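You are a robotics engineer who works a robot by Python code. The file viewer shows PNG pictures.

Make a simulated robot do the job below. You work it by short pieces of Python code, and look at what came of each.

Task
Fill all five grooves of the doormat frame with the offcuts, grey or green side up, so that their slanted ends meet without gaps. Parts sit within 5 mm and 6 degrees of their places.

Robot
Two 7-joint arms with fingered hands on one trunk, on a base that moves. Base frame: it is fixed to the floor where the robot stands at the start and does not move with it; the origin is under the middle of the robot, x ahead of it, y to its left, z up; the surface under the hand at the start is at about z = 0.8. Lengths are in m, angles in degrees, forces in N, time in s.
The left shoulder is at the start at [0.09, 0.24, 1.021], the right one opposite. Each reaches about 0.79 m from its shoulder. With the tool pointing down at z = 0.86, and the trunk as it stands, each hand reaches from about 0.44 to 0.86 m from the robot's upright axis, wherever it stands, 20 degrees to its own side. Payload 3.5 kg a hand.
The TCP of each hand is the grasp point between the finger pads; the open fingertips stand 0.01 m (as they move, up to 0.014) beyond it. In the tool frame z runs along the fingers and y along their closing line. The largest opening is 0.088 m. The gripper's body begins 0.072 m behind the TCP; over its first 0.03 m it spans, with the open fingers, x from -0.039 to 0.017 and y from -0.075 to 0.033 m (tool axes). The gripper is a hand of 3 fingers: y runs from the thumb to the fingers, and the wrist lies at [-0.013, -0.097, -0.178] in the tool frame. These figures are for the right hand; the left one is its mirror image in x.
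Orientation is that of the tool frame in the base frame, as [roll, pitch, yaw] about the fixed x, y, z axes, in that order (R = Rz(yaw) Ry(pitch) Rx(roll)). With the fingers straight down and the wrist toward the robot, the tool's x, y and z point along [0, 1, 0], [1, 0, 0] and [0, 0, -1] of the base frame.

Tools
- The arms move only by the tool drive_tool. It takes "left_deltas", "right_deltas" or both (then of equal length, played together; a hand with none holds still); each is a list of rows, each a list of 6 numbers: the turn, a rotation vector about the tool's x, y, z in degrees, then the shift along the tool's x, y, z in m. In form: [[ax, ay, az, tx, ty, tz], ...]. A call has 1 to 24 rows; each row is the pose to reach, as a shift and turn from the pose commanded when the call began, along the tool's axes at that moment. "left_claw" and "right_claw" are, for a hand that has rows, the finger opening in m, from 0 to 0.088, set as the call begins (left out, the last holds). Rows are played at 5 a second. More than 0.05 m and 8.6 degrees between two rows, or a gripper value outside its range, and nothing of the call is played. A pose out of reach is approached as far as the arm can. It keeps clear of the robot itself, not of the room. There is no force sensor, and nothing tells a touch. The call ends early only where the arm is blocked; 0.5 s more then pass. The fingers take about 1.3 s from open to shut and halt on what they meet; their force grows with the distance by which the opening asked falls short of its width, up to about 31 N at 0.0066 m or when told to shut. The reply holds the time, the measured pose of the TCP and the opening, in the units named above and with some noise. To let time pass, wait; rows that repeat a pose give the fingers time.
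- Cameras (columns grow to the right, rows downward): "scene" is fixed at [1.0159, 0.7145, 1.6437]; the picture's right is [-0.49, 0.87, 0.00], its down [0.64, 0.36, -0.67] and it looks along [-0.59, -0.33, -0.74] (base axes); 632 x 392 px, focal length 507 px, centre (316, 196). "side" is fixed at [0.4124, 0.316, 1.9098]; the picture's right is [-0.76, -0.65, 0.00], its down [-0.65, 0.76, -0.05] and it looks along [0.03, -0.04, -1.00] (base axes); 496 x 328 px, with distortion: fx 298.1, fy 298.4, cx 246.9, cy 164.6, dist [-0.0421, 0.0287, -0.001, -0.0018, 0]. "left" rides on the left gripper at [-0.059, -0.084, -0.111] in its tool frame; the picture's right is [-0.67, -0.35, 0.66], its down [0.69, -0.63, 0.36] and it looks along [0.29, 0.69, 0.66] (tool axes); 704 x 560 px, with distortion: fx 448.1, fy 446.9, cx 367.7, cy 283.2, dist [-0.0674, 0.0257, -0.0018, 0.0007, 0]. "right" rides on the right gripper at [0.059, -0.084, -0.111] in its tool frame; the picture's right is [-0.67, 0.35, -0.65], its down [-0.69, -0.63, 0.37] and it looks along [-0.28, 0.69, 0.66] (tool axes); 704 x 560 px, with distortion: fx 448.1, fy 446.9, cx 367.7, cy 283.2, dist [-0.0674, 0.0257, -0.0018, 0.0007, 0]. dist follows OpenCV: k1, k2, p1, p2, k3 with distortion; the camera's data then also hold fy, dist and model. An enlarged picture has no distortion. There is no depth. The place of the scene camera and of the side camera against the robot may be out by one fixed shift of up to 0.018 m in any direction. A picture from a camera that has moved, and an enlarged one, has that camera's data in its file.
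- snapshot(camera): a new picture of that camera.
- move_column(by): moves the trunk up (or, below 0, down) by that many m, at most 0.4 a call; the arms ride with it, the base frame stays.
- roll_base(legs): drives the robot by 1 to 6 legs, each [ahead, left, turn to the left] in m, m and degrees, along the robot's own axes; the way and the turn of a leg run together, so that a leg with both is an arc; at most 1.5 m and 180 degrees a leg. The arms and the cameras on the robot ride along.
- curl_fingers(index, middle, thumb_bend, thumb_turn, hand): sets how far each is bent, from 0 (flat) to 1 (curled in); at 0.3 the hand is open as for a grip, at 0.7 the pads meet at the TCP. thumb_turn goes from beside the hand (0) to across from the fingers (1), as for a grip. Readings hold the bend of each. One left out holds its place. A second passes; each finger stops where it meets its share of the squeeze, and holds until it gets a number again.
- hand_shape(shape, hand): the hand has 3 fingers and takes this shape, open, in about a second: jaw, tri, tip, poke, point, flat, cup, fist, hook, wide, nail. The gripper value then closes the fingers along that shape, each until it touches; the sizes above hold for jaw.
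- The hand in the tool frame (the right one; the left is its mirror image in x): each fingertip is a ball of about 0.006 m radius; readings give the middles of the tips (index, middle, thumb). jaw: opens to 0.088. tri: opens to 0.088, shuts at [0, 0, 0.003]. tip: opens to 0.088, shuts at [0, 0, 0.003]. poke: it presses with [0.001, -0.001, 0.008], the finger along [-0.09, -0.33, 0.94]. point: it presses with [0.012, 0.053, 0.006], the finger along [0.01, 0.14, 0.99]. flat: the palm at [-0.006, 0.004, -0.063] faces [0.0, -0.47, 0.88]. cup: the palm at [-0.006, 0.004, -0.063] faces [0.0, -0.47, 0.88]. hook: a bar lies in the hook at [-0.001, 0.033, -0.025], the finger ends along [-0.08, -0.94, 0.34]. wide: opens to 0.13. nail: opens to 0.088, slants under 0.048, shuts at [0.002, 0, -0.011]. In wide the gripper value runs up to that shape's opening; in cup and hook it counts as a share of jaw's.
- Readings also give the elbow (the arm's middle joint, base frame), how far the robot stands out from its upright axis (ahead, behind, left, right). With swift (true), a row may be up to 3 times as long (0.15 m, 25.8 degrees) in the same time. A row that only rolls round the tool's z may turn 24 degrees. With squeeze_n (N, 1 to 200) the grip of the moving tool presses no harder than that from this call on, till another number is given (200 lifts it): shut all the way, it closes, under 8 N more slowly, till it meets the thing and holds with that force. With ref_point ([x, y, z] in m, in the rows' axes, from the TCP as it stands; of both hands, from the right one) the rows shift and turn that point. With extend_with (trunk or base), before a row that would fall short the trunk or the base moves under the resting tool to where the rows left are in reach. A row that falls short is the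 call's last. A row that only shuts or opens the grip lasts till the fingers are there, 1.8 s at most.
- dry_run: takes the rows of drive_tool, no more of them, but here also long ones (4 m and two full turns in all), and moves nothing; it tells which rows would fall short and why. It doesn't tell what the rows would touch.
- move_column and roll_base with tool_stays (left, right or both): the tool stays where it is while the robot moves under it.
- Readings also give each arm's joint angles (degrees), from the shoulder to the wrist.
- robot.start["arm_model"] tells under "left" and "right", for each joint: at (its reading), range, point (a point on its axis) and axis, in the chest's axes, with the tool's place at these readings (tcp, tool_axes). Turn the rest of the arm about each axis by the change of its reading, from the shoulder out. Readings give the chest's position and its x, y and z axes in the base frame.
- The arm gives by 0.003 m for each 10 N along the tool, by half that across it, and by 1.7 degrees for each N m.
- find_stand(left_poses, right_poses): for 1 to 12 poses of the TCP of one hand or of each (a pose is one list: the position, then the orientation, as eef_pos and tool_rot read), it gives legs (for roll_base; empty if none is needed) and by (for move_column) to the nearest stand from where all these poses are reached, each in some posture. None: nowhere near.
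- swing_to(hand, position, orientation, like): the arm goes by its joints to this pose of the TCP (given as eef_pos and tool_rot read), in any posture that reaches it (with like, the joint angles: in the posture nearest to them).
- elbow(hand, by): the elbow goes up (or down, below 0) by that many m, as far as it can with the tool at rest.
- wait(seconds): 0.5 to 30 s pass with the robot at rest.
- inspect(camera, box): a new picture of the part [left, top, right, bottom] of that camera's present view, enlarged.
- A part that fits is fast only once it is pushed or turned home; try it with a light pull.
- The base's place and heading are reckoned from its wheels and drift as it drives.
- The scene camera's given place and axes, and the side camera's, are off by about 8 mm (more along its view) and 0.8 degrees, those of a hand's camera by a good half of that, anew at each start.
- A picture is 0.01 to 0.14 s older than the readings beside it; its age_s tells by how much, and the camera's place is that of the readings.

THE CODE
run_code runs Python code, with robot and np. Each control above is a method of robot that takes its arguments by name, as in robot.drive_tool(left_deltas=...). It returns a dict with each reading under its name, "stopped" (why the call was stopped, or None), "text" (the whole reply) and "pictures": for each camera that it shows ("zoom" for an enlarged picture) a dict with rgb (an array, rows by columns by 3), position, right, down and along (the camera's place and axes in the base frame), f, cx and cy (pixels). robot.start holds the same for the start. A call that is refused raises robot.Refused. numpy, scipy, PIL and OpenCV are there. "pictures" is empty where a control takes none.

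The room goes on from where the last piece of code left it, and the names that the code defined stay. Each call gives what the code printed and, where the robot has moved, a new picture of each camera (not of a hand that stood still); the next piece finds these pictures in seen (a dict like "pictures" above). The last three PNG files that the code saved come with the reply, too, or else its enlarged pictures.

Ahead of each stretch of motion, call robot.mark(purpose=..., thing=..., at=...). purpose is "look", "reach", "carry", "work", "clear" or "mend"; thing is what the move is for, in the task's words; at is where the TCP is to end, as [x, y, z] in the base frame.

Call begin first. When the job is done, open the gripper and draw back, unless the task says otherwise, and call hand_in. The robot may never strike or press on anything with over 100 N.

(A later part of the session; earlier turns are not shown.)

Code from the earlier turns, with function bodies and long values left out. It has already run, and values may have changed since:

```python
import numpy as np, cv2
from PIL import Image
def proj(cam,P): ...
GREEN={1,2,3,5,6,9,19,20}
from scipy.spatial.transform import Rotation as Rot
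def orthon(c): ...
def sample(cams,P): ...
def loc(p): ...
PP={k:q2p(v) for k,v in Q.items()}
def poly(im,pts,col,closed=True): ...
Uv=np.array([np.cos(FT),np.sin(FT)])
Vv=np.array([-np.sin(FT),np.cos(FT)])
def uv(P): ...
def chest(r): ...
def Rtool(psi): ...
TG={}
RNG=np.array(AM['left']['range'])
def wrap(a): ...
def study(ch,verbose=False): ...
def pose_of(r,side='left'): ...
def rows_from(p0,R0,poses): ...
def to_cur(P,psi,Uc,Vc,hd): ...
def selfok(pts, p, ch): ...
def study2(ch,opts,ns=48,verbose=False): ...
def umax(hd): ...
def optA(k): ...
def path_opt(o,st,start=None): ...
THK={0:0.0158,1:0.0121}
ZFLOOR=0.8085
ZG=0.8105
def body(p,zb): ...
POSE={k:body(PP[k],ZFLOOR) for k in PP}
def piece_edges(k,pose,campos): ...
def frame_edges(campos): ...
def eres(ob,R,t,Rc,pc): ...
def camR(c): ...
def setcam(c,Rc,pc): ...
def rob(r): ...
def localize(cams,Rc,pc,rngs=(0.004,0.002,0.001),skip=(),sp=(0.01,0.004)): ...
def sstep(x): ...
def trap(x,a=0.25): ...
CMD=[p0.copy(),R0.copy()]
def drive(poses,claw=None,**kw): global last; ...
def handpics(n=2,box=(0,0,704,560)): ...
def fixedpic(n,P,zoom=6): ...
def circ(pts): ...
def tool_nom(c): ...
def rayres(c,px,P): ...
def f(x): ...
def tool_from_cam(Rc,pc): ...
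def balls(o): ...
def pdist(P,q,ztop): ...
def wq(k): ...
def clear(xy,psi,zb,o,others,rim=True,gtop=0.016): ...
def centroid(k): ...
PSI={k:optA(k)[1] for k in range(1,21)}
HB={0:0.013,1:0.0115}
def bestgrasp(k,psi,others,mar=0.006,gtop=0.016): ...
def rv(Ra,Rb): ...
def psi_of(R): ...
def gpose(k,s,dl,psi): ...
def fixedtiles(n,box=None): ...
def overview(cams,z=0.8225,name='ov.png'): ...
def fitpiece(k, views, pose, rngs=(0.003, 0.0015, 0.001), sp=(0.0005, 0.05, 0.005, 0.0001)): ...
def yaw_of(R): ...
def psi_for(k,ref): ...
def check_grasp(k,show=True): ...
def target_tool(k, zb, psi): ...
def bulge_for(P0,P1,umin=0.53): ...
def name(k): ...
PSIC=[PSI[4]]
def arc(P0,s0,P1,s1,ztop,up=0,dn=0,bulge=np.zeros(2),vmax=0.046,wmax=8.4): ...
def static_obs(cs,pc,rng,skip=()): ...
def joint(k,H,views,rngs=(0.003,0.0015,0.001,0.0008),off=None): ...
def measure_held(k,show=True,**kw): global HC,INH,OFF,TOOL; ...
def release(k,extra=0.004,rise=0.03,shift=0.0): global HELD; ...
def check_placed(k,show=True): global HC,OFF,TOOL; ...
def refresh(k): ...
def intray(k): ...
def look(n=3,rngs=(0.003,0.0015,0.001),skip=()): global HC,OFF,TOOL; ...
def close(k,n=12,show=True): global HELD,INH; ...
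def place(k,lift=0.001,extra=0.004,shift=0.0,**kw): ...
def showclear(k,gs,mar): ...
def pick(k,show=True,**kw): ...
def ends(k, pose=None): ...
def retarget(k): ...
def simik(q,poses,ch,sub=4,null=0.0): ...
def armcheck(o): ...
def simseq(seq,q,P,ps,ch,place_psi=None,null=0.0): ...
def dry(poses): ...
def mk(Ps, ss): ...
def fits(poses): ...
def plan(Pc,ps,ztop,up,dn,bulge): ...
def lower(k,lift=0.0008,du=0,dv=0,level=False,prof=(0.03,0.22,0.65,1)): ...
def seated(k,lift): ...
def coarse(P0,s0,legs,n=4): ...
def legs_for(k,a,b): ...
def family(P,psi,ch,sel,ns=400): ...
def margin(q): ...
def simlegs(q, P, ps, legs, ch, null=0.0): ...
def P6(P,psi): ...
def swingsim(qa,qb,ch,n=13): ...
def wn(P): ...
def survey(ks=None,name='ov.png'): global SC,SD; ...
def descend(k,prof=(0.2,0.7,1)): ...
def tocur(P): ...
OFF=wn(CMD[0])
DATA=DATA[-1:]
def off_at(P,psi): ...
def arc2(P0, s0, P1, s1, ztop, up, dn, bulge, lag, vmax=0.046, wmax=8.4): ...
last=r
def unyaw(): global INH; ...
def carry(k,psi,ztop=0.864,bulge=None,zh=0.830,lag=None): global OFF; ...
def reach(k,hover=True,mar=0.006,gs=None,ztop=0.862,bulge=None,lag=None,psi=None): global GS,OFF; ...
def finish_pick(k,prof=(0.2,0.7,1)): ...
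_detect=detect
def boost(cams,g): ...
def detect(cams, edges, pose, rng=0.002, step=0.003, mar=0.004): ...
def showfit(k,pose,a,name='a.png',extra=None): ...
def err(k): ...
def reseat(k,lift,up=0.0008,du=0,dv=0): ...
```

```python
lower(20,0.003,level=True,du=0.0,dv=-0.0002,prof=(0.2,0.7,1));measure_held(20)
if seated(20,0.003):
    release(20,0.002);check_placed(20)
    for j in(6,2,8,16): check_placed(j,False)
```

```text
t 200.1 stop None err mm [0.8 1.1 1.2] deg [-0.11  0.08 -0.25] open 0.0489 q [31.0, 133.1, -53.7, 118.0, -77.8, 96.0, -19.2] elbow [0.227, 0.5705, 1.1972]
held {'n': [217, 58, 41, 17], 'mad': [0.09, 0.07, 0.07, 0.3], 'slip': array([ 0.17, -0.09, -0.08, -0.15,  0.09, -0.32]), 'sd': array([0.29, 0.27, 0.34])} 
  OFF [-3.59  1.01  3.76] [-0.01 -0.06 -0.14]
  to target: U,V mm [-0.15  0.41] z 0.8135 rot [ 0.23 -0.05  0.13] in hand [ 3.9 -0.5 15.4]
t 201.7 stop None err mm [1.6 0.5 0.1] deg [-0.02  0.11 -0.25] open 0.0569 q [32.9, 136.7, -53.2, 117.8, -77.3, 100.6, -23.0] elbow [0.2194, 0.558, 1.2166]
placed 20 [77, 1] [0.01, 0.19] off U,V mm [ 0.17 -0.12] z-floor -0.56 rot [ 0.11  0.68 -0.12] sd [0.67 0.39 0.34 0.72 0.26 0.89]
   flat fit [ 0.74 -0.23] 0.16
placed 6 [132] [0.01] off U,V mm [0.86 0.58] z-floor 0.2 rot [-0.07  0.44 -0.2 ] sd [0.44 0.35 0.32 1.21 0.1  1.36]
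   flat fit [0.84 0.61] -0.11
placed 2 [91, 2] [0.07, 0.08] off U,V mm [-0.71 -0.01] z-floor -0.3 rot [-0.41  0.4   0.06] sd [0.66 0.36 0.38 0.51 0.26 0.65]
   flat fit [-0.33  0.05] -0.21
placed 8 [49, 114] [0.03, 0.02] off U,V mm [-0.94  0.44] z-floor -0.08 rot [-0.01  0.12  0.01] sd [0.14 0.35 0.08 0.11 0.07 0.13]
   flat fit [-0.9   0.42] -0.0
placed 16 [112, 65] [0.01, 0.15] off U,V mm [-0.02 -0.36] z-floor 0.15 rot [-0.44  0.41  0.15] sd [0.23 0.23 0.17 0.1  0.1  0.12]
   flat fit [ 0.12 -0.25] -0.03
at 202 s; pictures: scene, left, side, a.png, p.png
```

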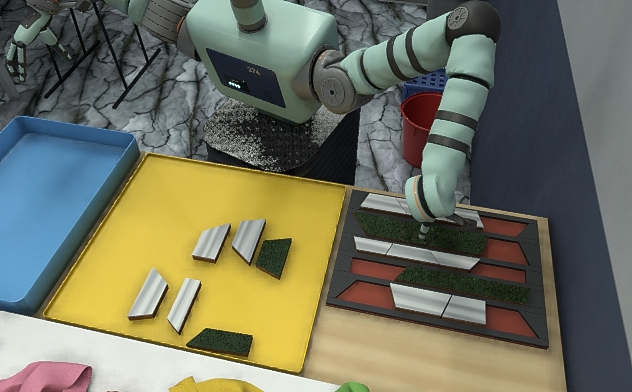

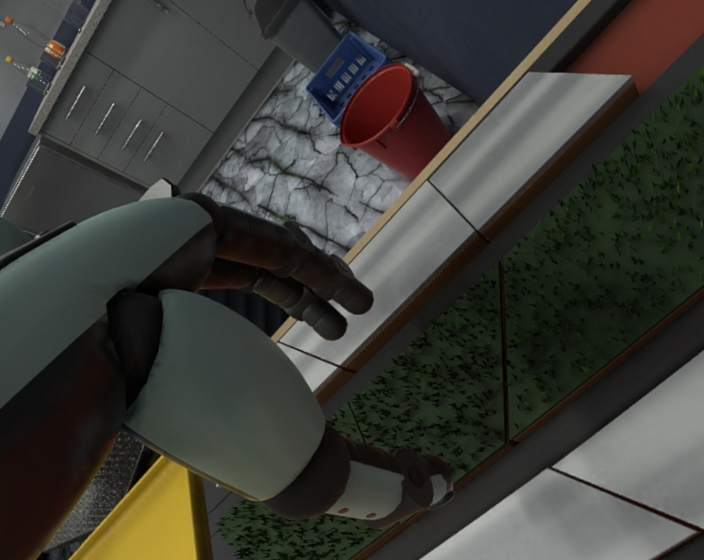

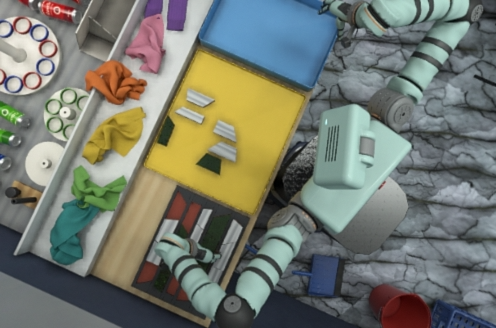

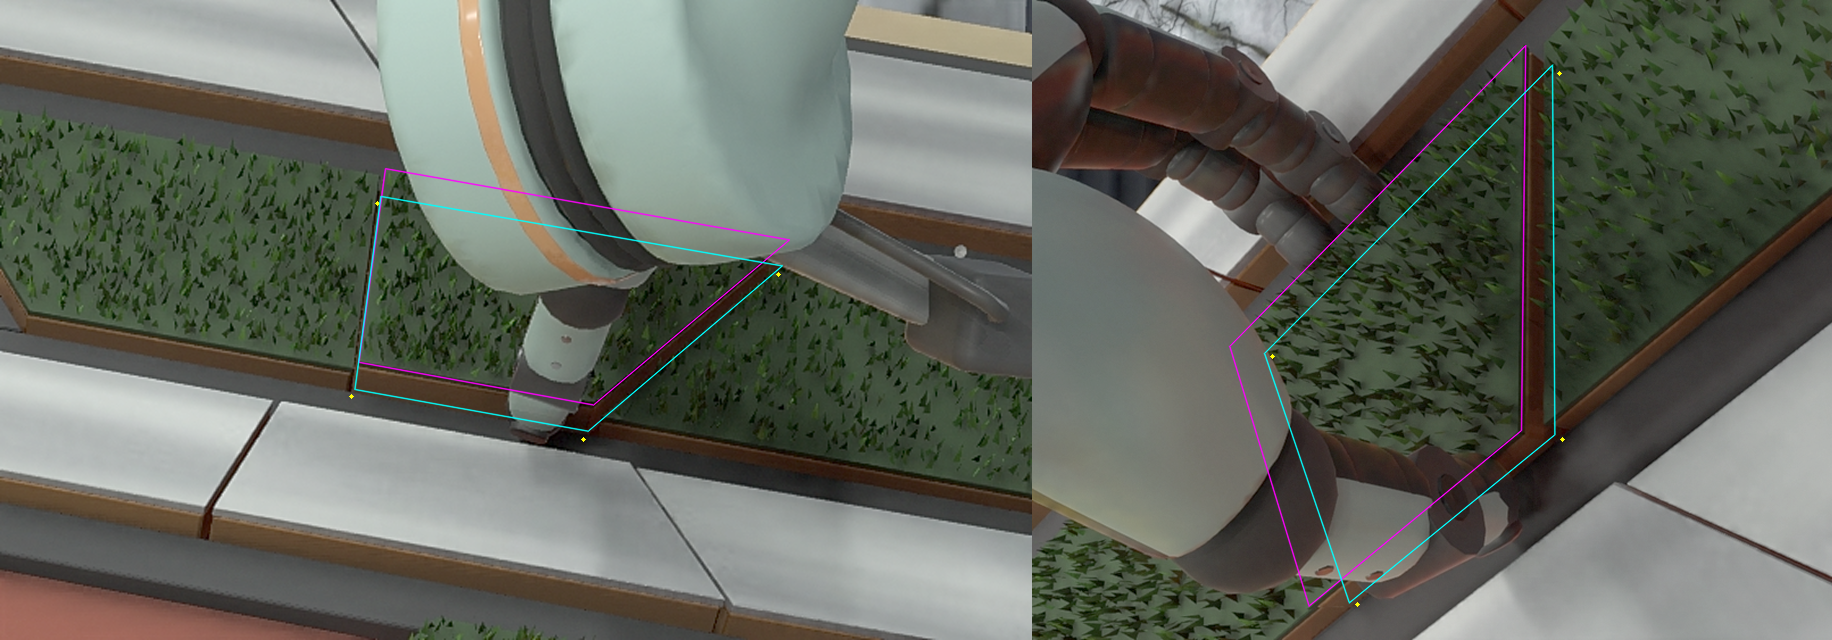

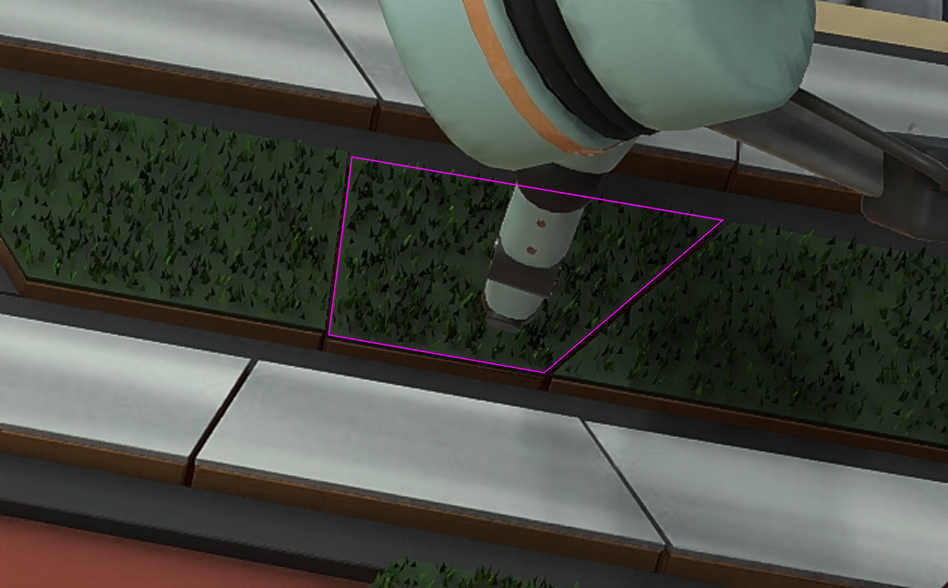

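```python
k=1;refresh(k);PSI[k]=psi_for(k,20);PSIC[0]+=360;HB[1]=0.013
OP=0.080;GS=(0.0,-(OP-PP[k][3])/2+0.001)
G=gpose(k,*GS,PSI[k]);G[2]=0.826+0.003;off=off_at(G,PSI[k]);Pc=G-off+np.r_[-0.003*Uv,0.022]
poses,kw=plan(Pc,PSI[k],0.87,0,0.5,None);ok,t=dry(poses);print(len(poses),kw,t,uv(G))
if ok:
    robot.mark(purpose='reach',thing=name(k),at=list(map(float,G-off)))
    drive(poses,OP,**kw);PSIC[0]=PSI[k];OFF=off
    look(rngs=(0.005,0.003,0.0015,0.001));pose,info=check_grasp(k)
    tp=np.array(last['left_fingertips'])@TOOL[1].T+TOOL[0];print(np.c_[uv(tp),tp[:,2]])
    zr=setcam(orthon(robot.inspect(camera='left',box=[280,170,620,440])['pictures']['zoom']),camR(HC[0]),HC[0]['position'])
    im=cv2.resize(zr['rgb'],None,fx=2,fy=2,interpolation=cv2.INTER_CUBIC)
    for (u,z),col in(((0.838,0.8188),(255,0,0)),((0.853,0.845),(0,0,255)),((0.8365,0.8085),(0,255,255))):
        poly(im,(proj(zr,np.array([np.r_[u*Uv+v*Vv,z] for v in(-0.1,0.2)]))+0.5)*2-0.5,col,False)
    Image.fromarray(im).save('b.png')
```

```text
tray 1 [127, 58] [0.08, 0.08] [ 0.05  0.05 -0.14] ok
19 {'swift': True} every row is in reach {'err': np.float64(10.1), 'elbow_over_table': 1.14, 'maxV': 0.476, 'q': [-54, 147, 61, 95, -124, 62, -112], 'elz': 1.14} [0.7912 0.1385]
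t 206.0 stop None err mm [ 0.3 -1.3  0.2] deg [ 0.15  0.16 -0.04] open 0.0806 q [-55.7, 146.1, 66.3, 96.5, -126.9, 66.4, -114.2] elbow [0.4127, 0.5061, 1.1304]
loc {'n': 94, 'mad': 0.058, 'd': array([ 0.14,  0.23, -0.07,  1.04, -1.64, -0.16]), 'sd': array([0.58, 0.5 , 0.79])} OFF [-6.01  0.15  2.94] [ 0.22  0.28 -0.04]
piece 1 {'n': [113, 30, 97], 'mad': [0.11, 0.11, 0.08], 'd': array([ 0.  ,  0.  , -0.01,  0.04, -0.05, -0.06]), 'sd': array([0.03, 0.03, 0.09, 0.06, 0.08, 0.06])}
  piece in tool mm [ 1.2 24.  42.4] yaw off 0.02
[[0.8353 0.1341 0.8477]
 [0.8339 0.1486 0.8475]
 [0.7413 0.134  0.8498]]
at 206 s; pictures: scene, left, side, a.png, b.png
```

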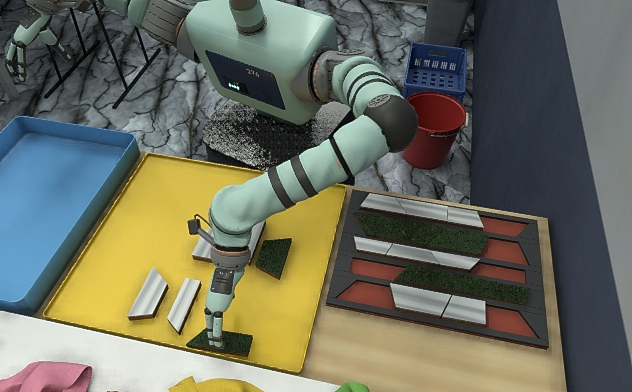

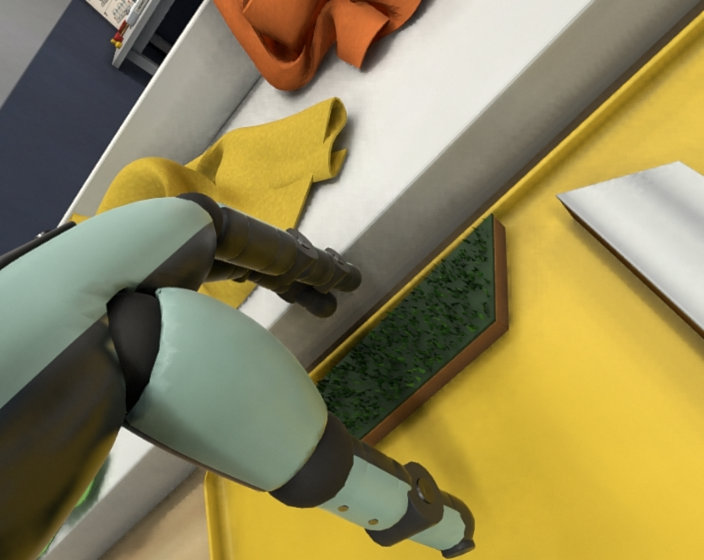

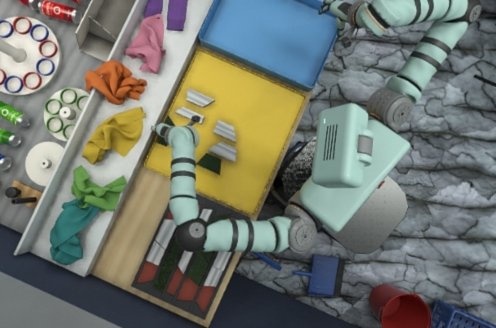

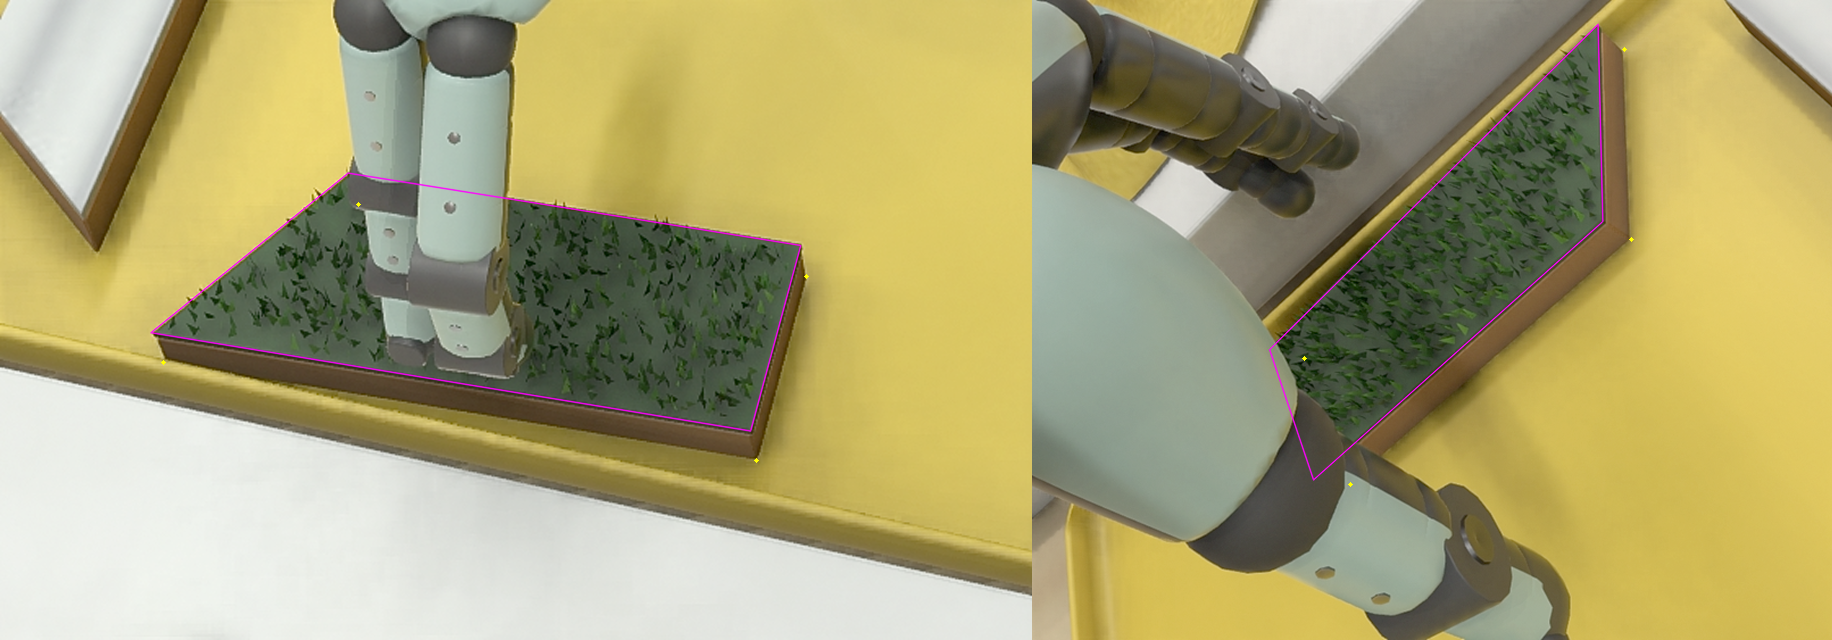

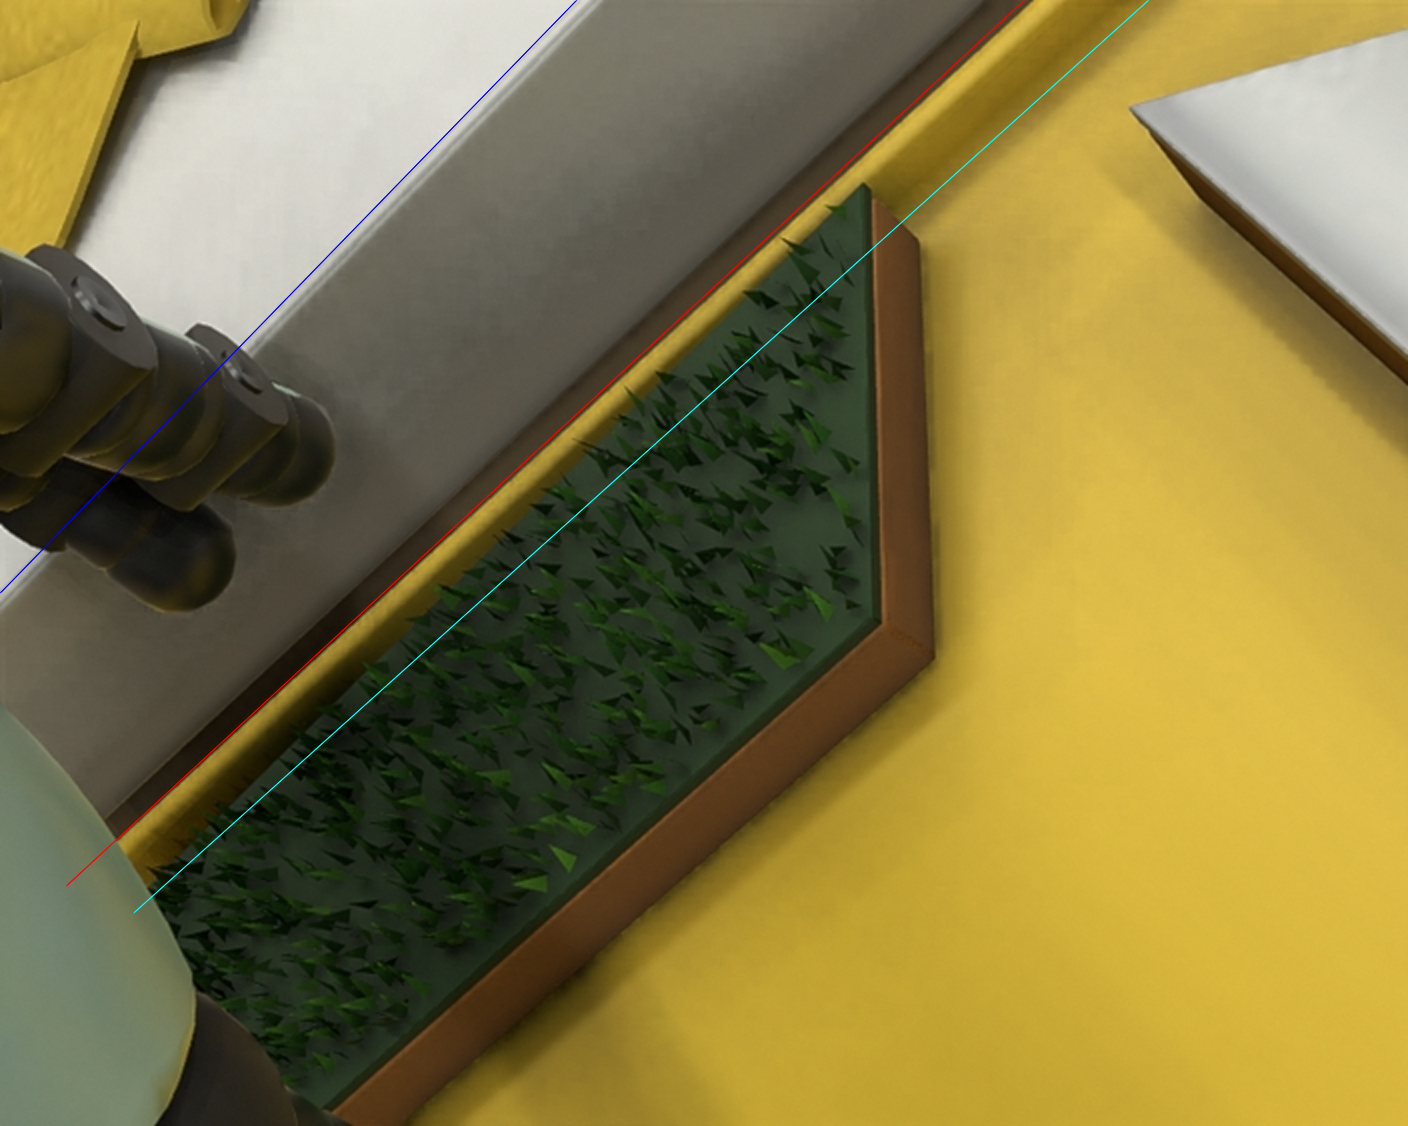

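```python
import inspect as _i
look();pose,info=check_grasp(1)
print('corners UV',np.round(uv(np.c_[wq(1),np.zeros(4)]) if wq(1).shape[1]==2 else uv(wq(1)),4))
for k in [7,17,3,18,13]:
    print(k,np.round(uv(POSE[k][1]),4),round(yaw_of(POSE[k][0]),1),PP[k][3:6],PSI[k])
    print(np.round(uv(wq(k)),4).tolist())
print(last['left_fingertips'],last['left_opening'])
s=robot.snapshot(camera='scene')['pictures']['scene']['rgb'];t=robot.snapshot(camera='side')['pictures']['side']['rgb']
Image.fromarray(cv2.resize(s,None,fx=2,fy=2,interpolation=cv2.INTER_CUBIC)).save('s.png')
Image.fromarray(cv2.resize(t,None,fx=2.5,fy=2.5,interpolation=cv2.INTER_CUBIC)).save('t.png')
```

```text
loc {'n': 94, 'mad': 0.056, 'd': array([ 0.15,  0.23, -0.06,  0.36, -0.24, -0.02]), 'sd': array([0.58, 0.5 , 0.8 ])} OFF [-6.    0.14  2.93] [ 0.23  0.29 -0.03]
piece 1 {'n': [113, 22, 97], 'mad': [0.11, 0.2, 0.08], 'd': array([ 0.  ,  0.  ,  0.  ,  0.04, -0.05, -0.06]), 'sd': array([0.03, 0.03, 0.09, 0.06, 0.08, 0.06])}
  piece in tool mm [ 1.2 24.  42.4] yaw off 0.02
corners UV [[0.8335 0.0791]
 [0.8276 0.1895]
 [0.7916 0.1876]
 [0.7962 0.1023]]
7 [0.5862 0.113 ] -163.1 [0.048  0.088  0.6107] -73.05097865865726
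[[0.6471, 0.137], [0.5339, 0.1371], [0.5506, 0.089], [0.6134, 0.089]]
17 [0.7568 0.0442] -163.0 [0.03   0.098  0.6107] -73.01309712443397
[[0.8163, 0.0592], [0.7078, 0.0592], [0.7078, 0.0292], [0.7953, 0.0292]]
3 [0.6159 0.1752] -163.0 [0.054  0.078  0.3367] -73.01934555861864
[[0.6644, 0.2021], [0.5675, 0.2022], [0.5864, 0.1482], [0.6455, 0.1481]]
18 [ 0.7567 -0.0212] 17.0 [0.042  0.088  0.6107] -72.96778020115244
[[0.698, -0.0422], [0.8081, -0.0422], [0.7934, -0.0002], [0.7274, -0.0002]]
13 [0.6159 0.0443] -163.0 [0.048 0.078 0.   ] -72.99445242066095
[[0.6549, 0.0683], [0.5601, 0.0682], [0.5937, 0.0203], [0.6549, 0.0203]]
[[-0.0053, 0.0466, 0.0029], [0.0093, 0.046, 0.0032], [-0.0004, -0.0473, 0.0012]] 0.0806
at 206 s; pictures: a.png, s.png, t.png
```

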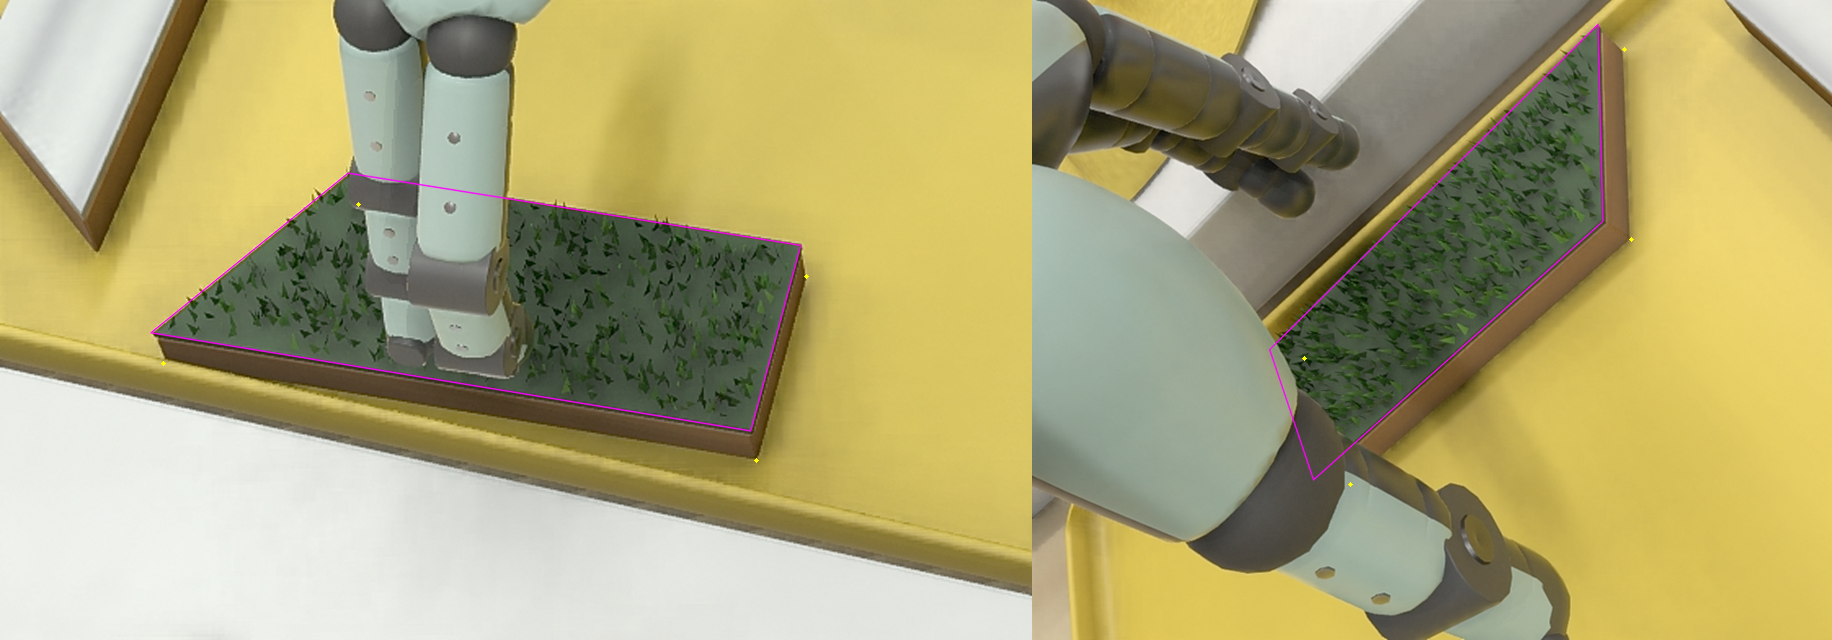

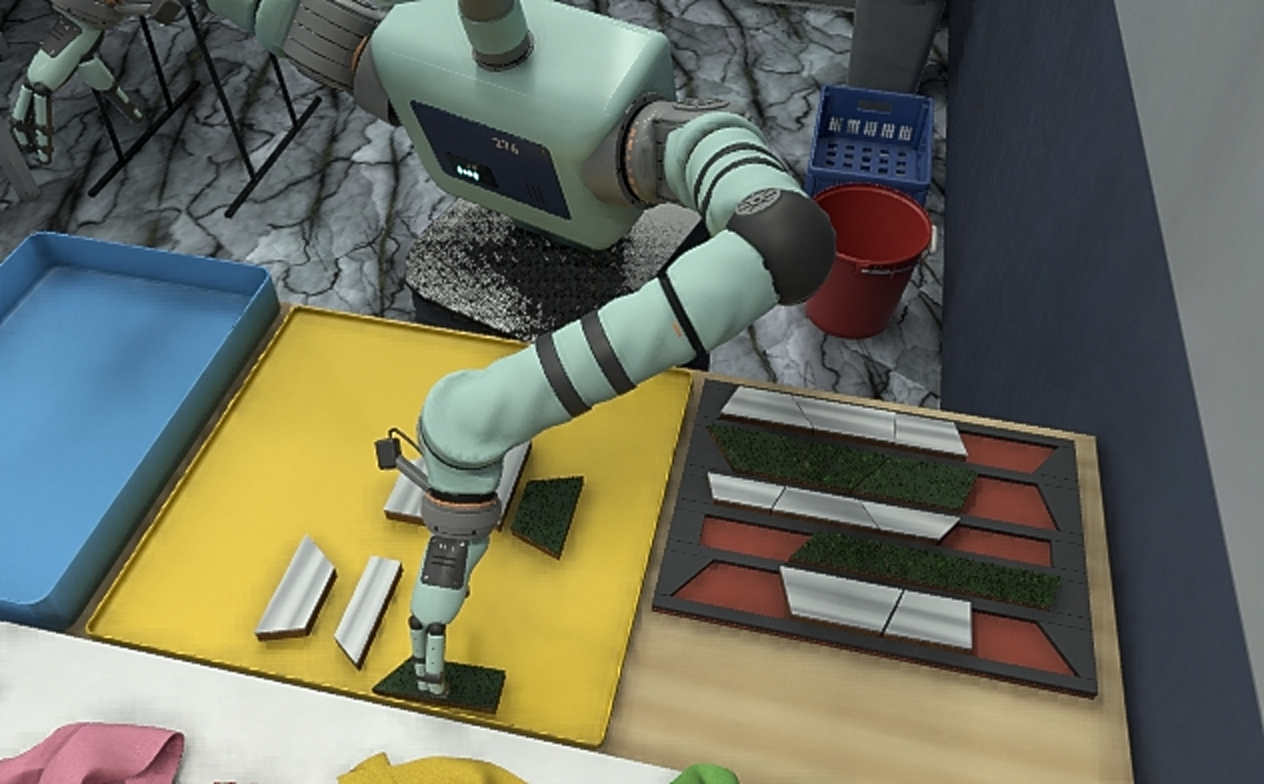

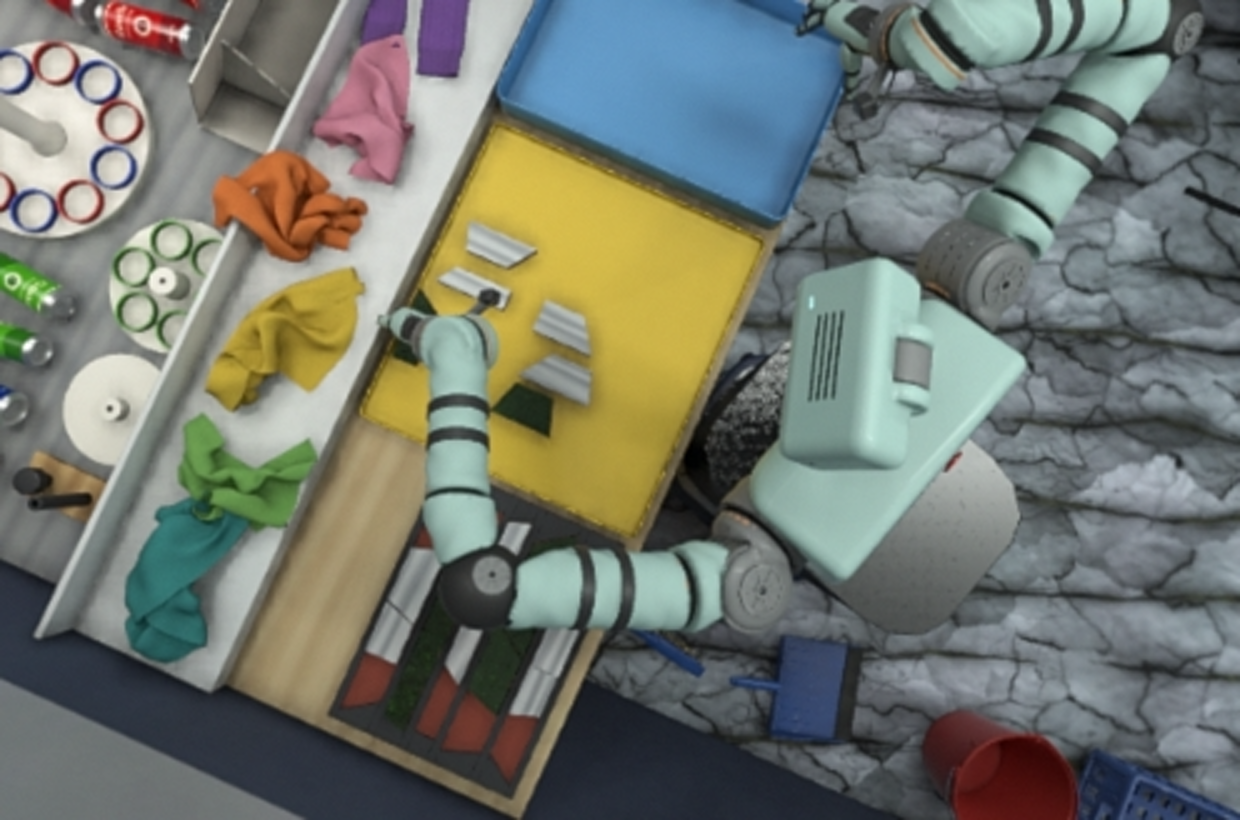

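```python
Pc=G-OFF;P0=CMD[0].copy()
poses=[(np.r_[Pc[:2],P0[2]+(Pc-P0)[2]*b],CMD[1]) for b in (0.2,0.7,1)]
print(dry(poses))
retarget(1)
Pg=Pc-np.array([0,0,0.0045])
Pt=np.r_[TG[1][:2],0.830+0.016];off=off_at(Pt,-163);print(off)
for bg in [None,np.zeros(2)]:
    b=bulge_for(Pg,Pt-off) if bg is None else bg
    Ps,ss=arc(Pg,20,Pt-off,197,0.862,1.5,1.5,b,wmax=12,vmax=0.055)
    pp=[(p,Rtool(s)) for p,s in zip(Ps,ss)]
    o=simik(last['left_joint angles'],poses+pp,chest(last));print(b,len(pp),armcheck(o))
    for x in o[::3]: print(np.round(x[0]),round(x[1]*1e3,1),np.round(x[2][3],3))
    print(robot.dry_run(left_deltas=rows_from(*CMD,poses[-1:]+pp))['text'].split('\n')[0])
print(RNG)
```

```text
(True, "every row is in reach {'err': np.float64(1.7), 'elbow_over_table': 1.119, 'maxV': 0.361, 'q': [-59, 147, 66, 95, -129, 63, -111], 'elz': 1.119}")
gap 0.70 mm, target moved -0.45
[-0.0047  0.0008  0.0035]
[0. 0.] 22 {'err': np.float64(1.7), 'elbow_over_table': 1.112, 'maxV': 0.486, 'q': [-60, 118, 61, 95, -98, 127, -15], 'elz': 1.112}
[ -57.  146.   66.   95. -127.   65. -114.] 0.0 [0.414 0.504 1.127]
[ -58.  147.   66.   95. -128.   64. -113.] 0.0 [0.415 0.503 1.124]
[ -53.  145.   65.   98. -128.   74. -109.] 0.0 [0.407 0.505 1.138]
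[ -49.  146.   61.  101. -130.   97.  -90.] 0.0 [0.405 0.5   1.149]
[ -48.  145.   58.  100. -126.  116.  -74.] 0.0 [0.401 0.504 1.151]
[ -50.  140.   57.   97. -119.  128.  -58.] 0.0 [0.384 0.527 1.144]
[ -53.  129.   59.   95. -111.  135.  -39.] 0.0 [0.346 0.566 1.129]
[ -57.  118.   62.   95. -102.  132.  -20.] 0.0 [0.299 0.596 1.116]
[-60. 118.  61.  95. -98. 127. -15.] 0.0 [0.296 0.598 1.112]
every row is in reach
[0. 0.] 22 {'err': np.float64(1.7), 'elbow_over_table': 1.112, 'maxV': 0.486, 'q': [-60, 118, 61, 95, -98, 127, -15], 'elz': 1.112}
[ -57.  146.   66.   95. -127.   65. -114.] 0.0 [0.414 0.504 1.127]
[ -58.  147.   66.   95. -128.   64. -113.] 0.0 [0.415 0.503 1.124]
[ -53.  145.   65.   98. -128.   74. -109.] 0.0 [0.407 0.505 1.138]
[ -49.  146.   61.  101. -130.   97.  -90.] 0.0 [0.405 0.5   1.149]
[ -48.  145.   58.  100. -126.  116.  -74.] 0.0 [0.401 0.504 1.151]
[ -50.  140.   57.   97. -119.  128.  -58.] 0.0 [0.384 0.527 1.144]
[ -53.  129.   59.   95. -111.  135.  -39.] 0.0 [0.346 0.566 1.129]
[ -57.  118.   62.   95. -102.  132.  -20.] 0.0 [0.299 0.596 1.116]
[-60. 118.  61.  95. -98. 127. -15.] 0.0 [0.296 0.598 1.112]
every row is in reach
[[ -66.  170.]
 [ -23.  147.]
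 [-147.  147.]
 [   2.  144.]
 [-164.  164.]
 [-164.  164.]
 [-172.  172.]]
at 206 s; pictures: scene, side
```

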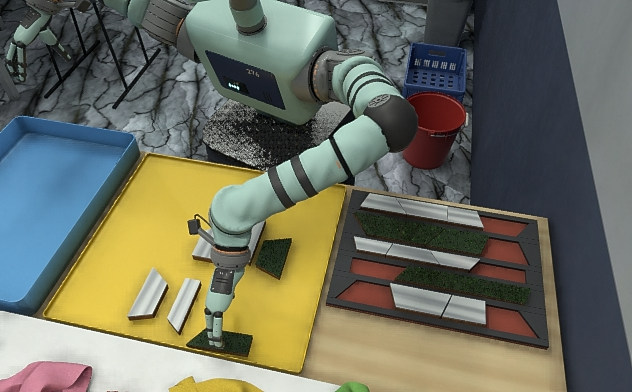

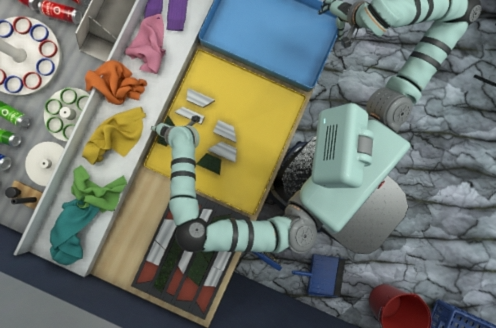

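```python
robot.mark(purpose='reach',thing=name(1),at=list(map(float,Pc)))
drive(poses)
look();pose,info=check_grasp(1)
ft=np.array(last['left_fingertips'])@TOOL[1].T+TOOL[0];print(np.round(np.c_[uv(ft),ft[:,2]],4))
```

```text
t 207.0 stop None err mm [ 0.9 -0.5  1.4] deg [ 0.25  0.2  -0.04] open 0.0806 q [-63.0, 146.2, 71.7, 95.4, -131.6, 66.9, -113.8] elbow [0.4151, 0.513, 1.11]
loc {'n': 80, 'mad': 0.06, 'd': array([ 0.22,  0.24, -0.06,  0.59,  0.64,  0.18]), 'sd': array([0.59, 0.46, 0.82])} OFF [-5.77  1.14  3.21] [ 0.33  0.29 -0.02]
piece 1 {'n': [94, 36, 79], 'mad': [0.11, 0.1, 0.08], 'd': array([ 0.  ,  0.  ,  0.01,  0.03, -0.04, -0.05]), 'sd': array([0.03, 0.03, 0.09, 0.06, 0.07, 0.07])}
  piece in tool mm [-1.  20.5 20.9] yaw off 0.03
[[0.8385 0.1366 0.8262]
 [0.8372 0.1511 0.826 ]
 [0.7445 0.1365 0.8282]]
at 207 s; pictures: scene, left, side, a.png
```

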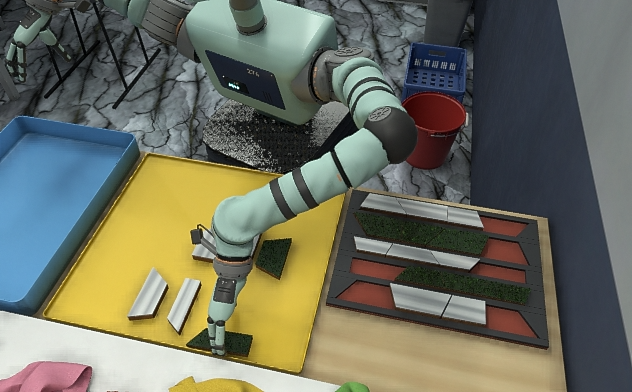

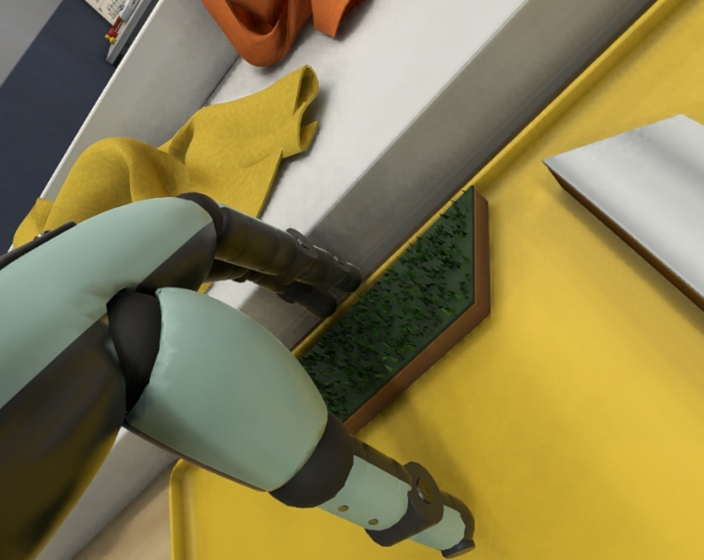

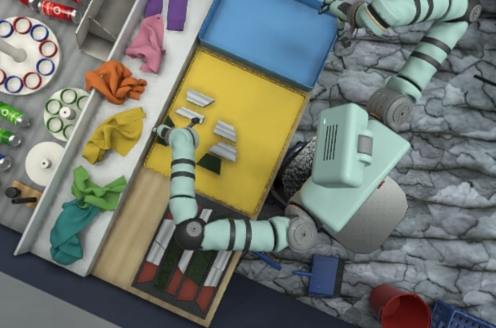

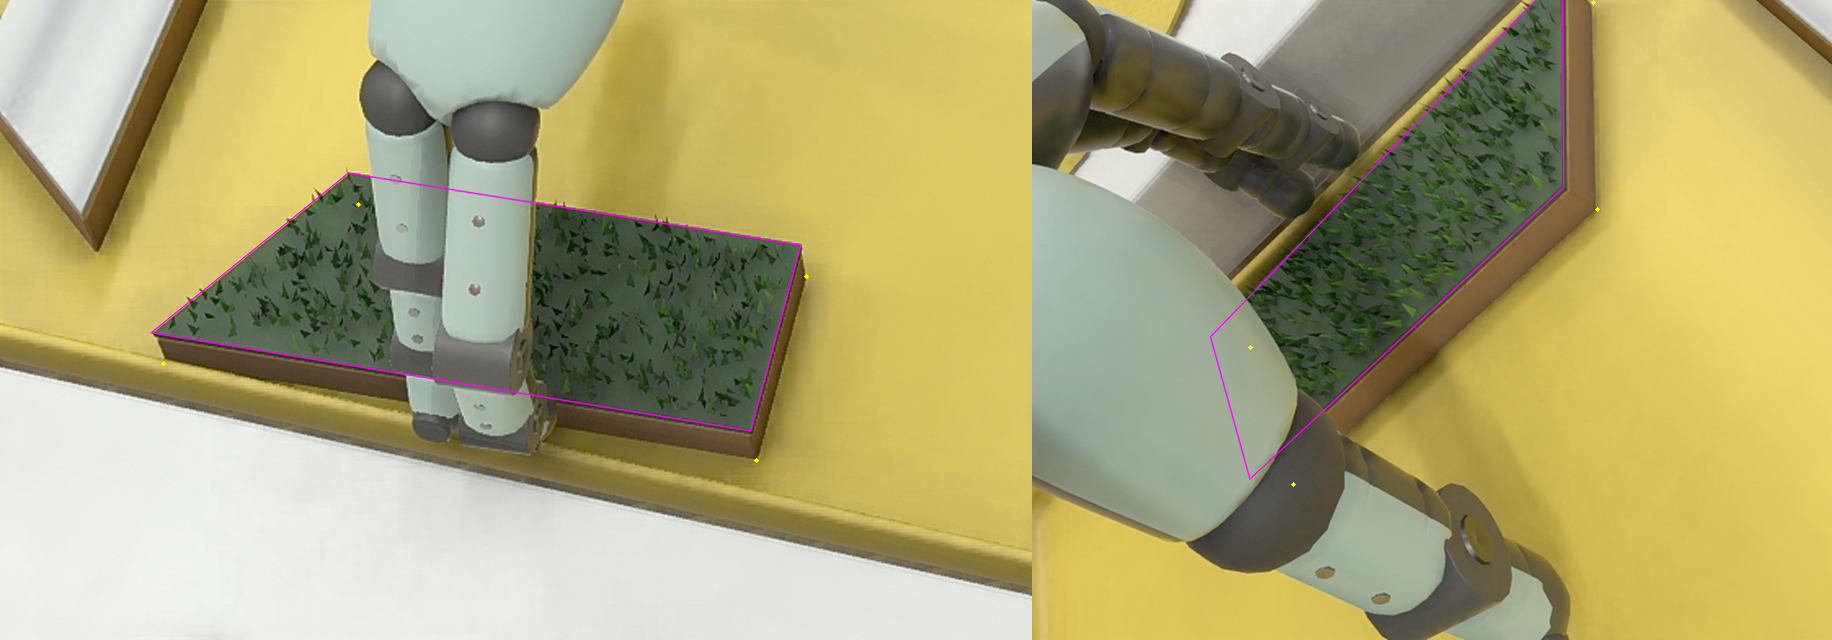

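```python
P0=CMD[0].copy();R=CMD[1];dz=(ZFLOOR+0.016)-TOOL[0][2];print(dz)
poses=[(P0,R),(P0,R),(P0+np.array([0,0,dz*0.45]),R),(P0+np.array([0,0,dz]),R)]
robot.mark(purpose='reach',thing=name(1),at=list(map(float,poses[-1][0])))
drive(poses,0.042)
print(last['left_fingertips'])
old1=POSE[1]
POSE[1]=(old1[0],old1[1]-TOOL[1][:,1]*0.0172*np.array([1,1,0]))
a=fixedpic('scene',POSE[1][1]);b=fixedpic('side',POSE[1][1])
pose,info=fitpiece(1,[[a],[b]],POSE[1],rngs=(0.005,0.003,0.0015,0.001));print(info);POSE[1]=pose
look();pose,info=check_grasp(1)
```

```text
-0.004782109032735016
t 209.2 stop None err mm [-0.3  0.9  0.8] deg [ 0.15  0.16 -0.04] open 0.0419 q [-67.4, 146.6, 75.0, 94.6, -134.0, 67.5, -114.0] elbow [0.417, 0.5122, 1.106]
[[-0.0054, 0.0273, 0.0026], [0.0088, 0.0273, 0.0028], [-0.0001, -0.027, 0.0029]]
{'n': [89, 62], 'mad': [0.08, 0.09], 'd': array([ 0.  ,  0.  ,  2.33, -2.4 , -1.66, -0.05]), 'sd': array([0.03, 0.03, 0.1 , 0.08, 0.07, 0.09])}
loc {'n': 83, 'mad': 0.063, 'd': array([-0.01,  0.2 ,  0.01, -0.77,  0.6 , -0.35]), 'sd': array([0.48, 0.45, 0.71])} OFF [-6.92  1.73  2.66] [0.09 0.25 0.01]
piece 1 {'n': [87, 63, 83], 'mad': [0.07, 0.09, 0.1], 'd': array([ 0.  ,  0.  ,  0.02,  0.  , -0.02, -0.02]), 'sd': array([0.03, 0.03, 0.1 , 0.07, 0.07, 0.07])}
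  piece in tool mm [-2.6  1.4 15.6] yaw off 2.34
at 209 s; pictures: scene, left, side, a.png
```

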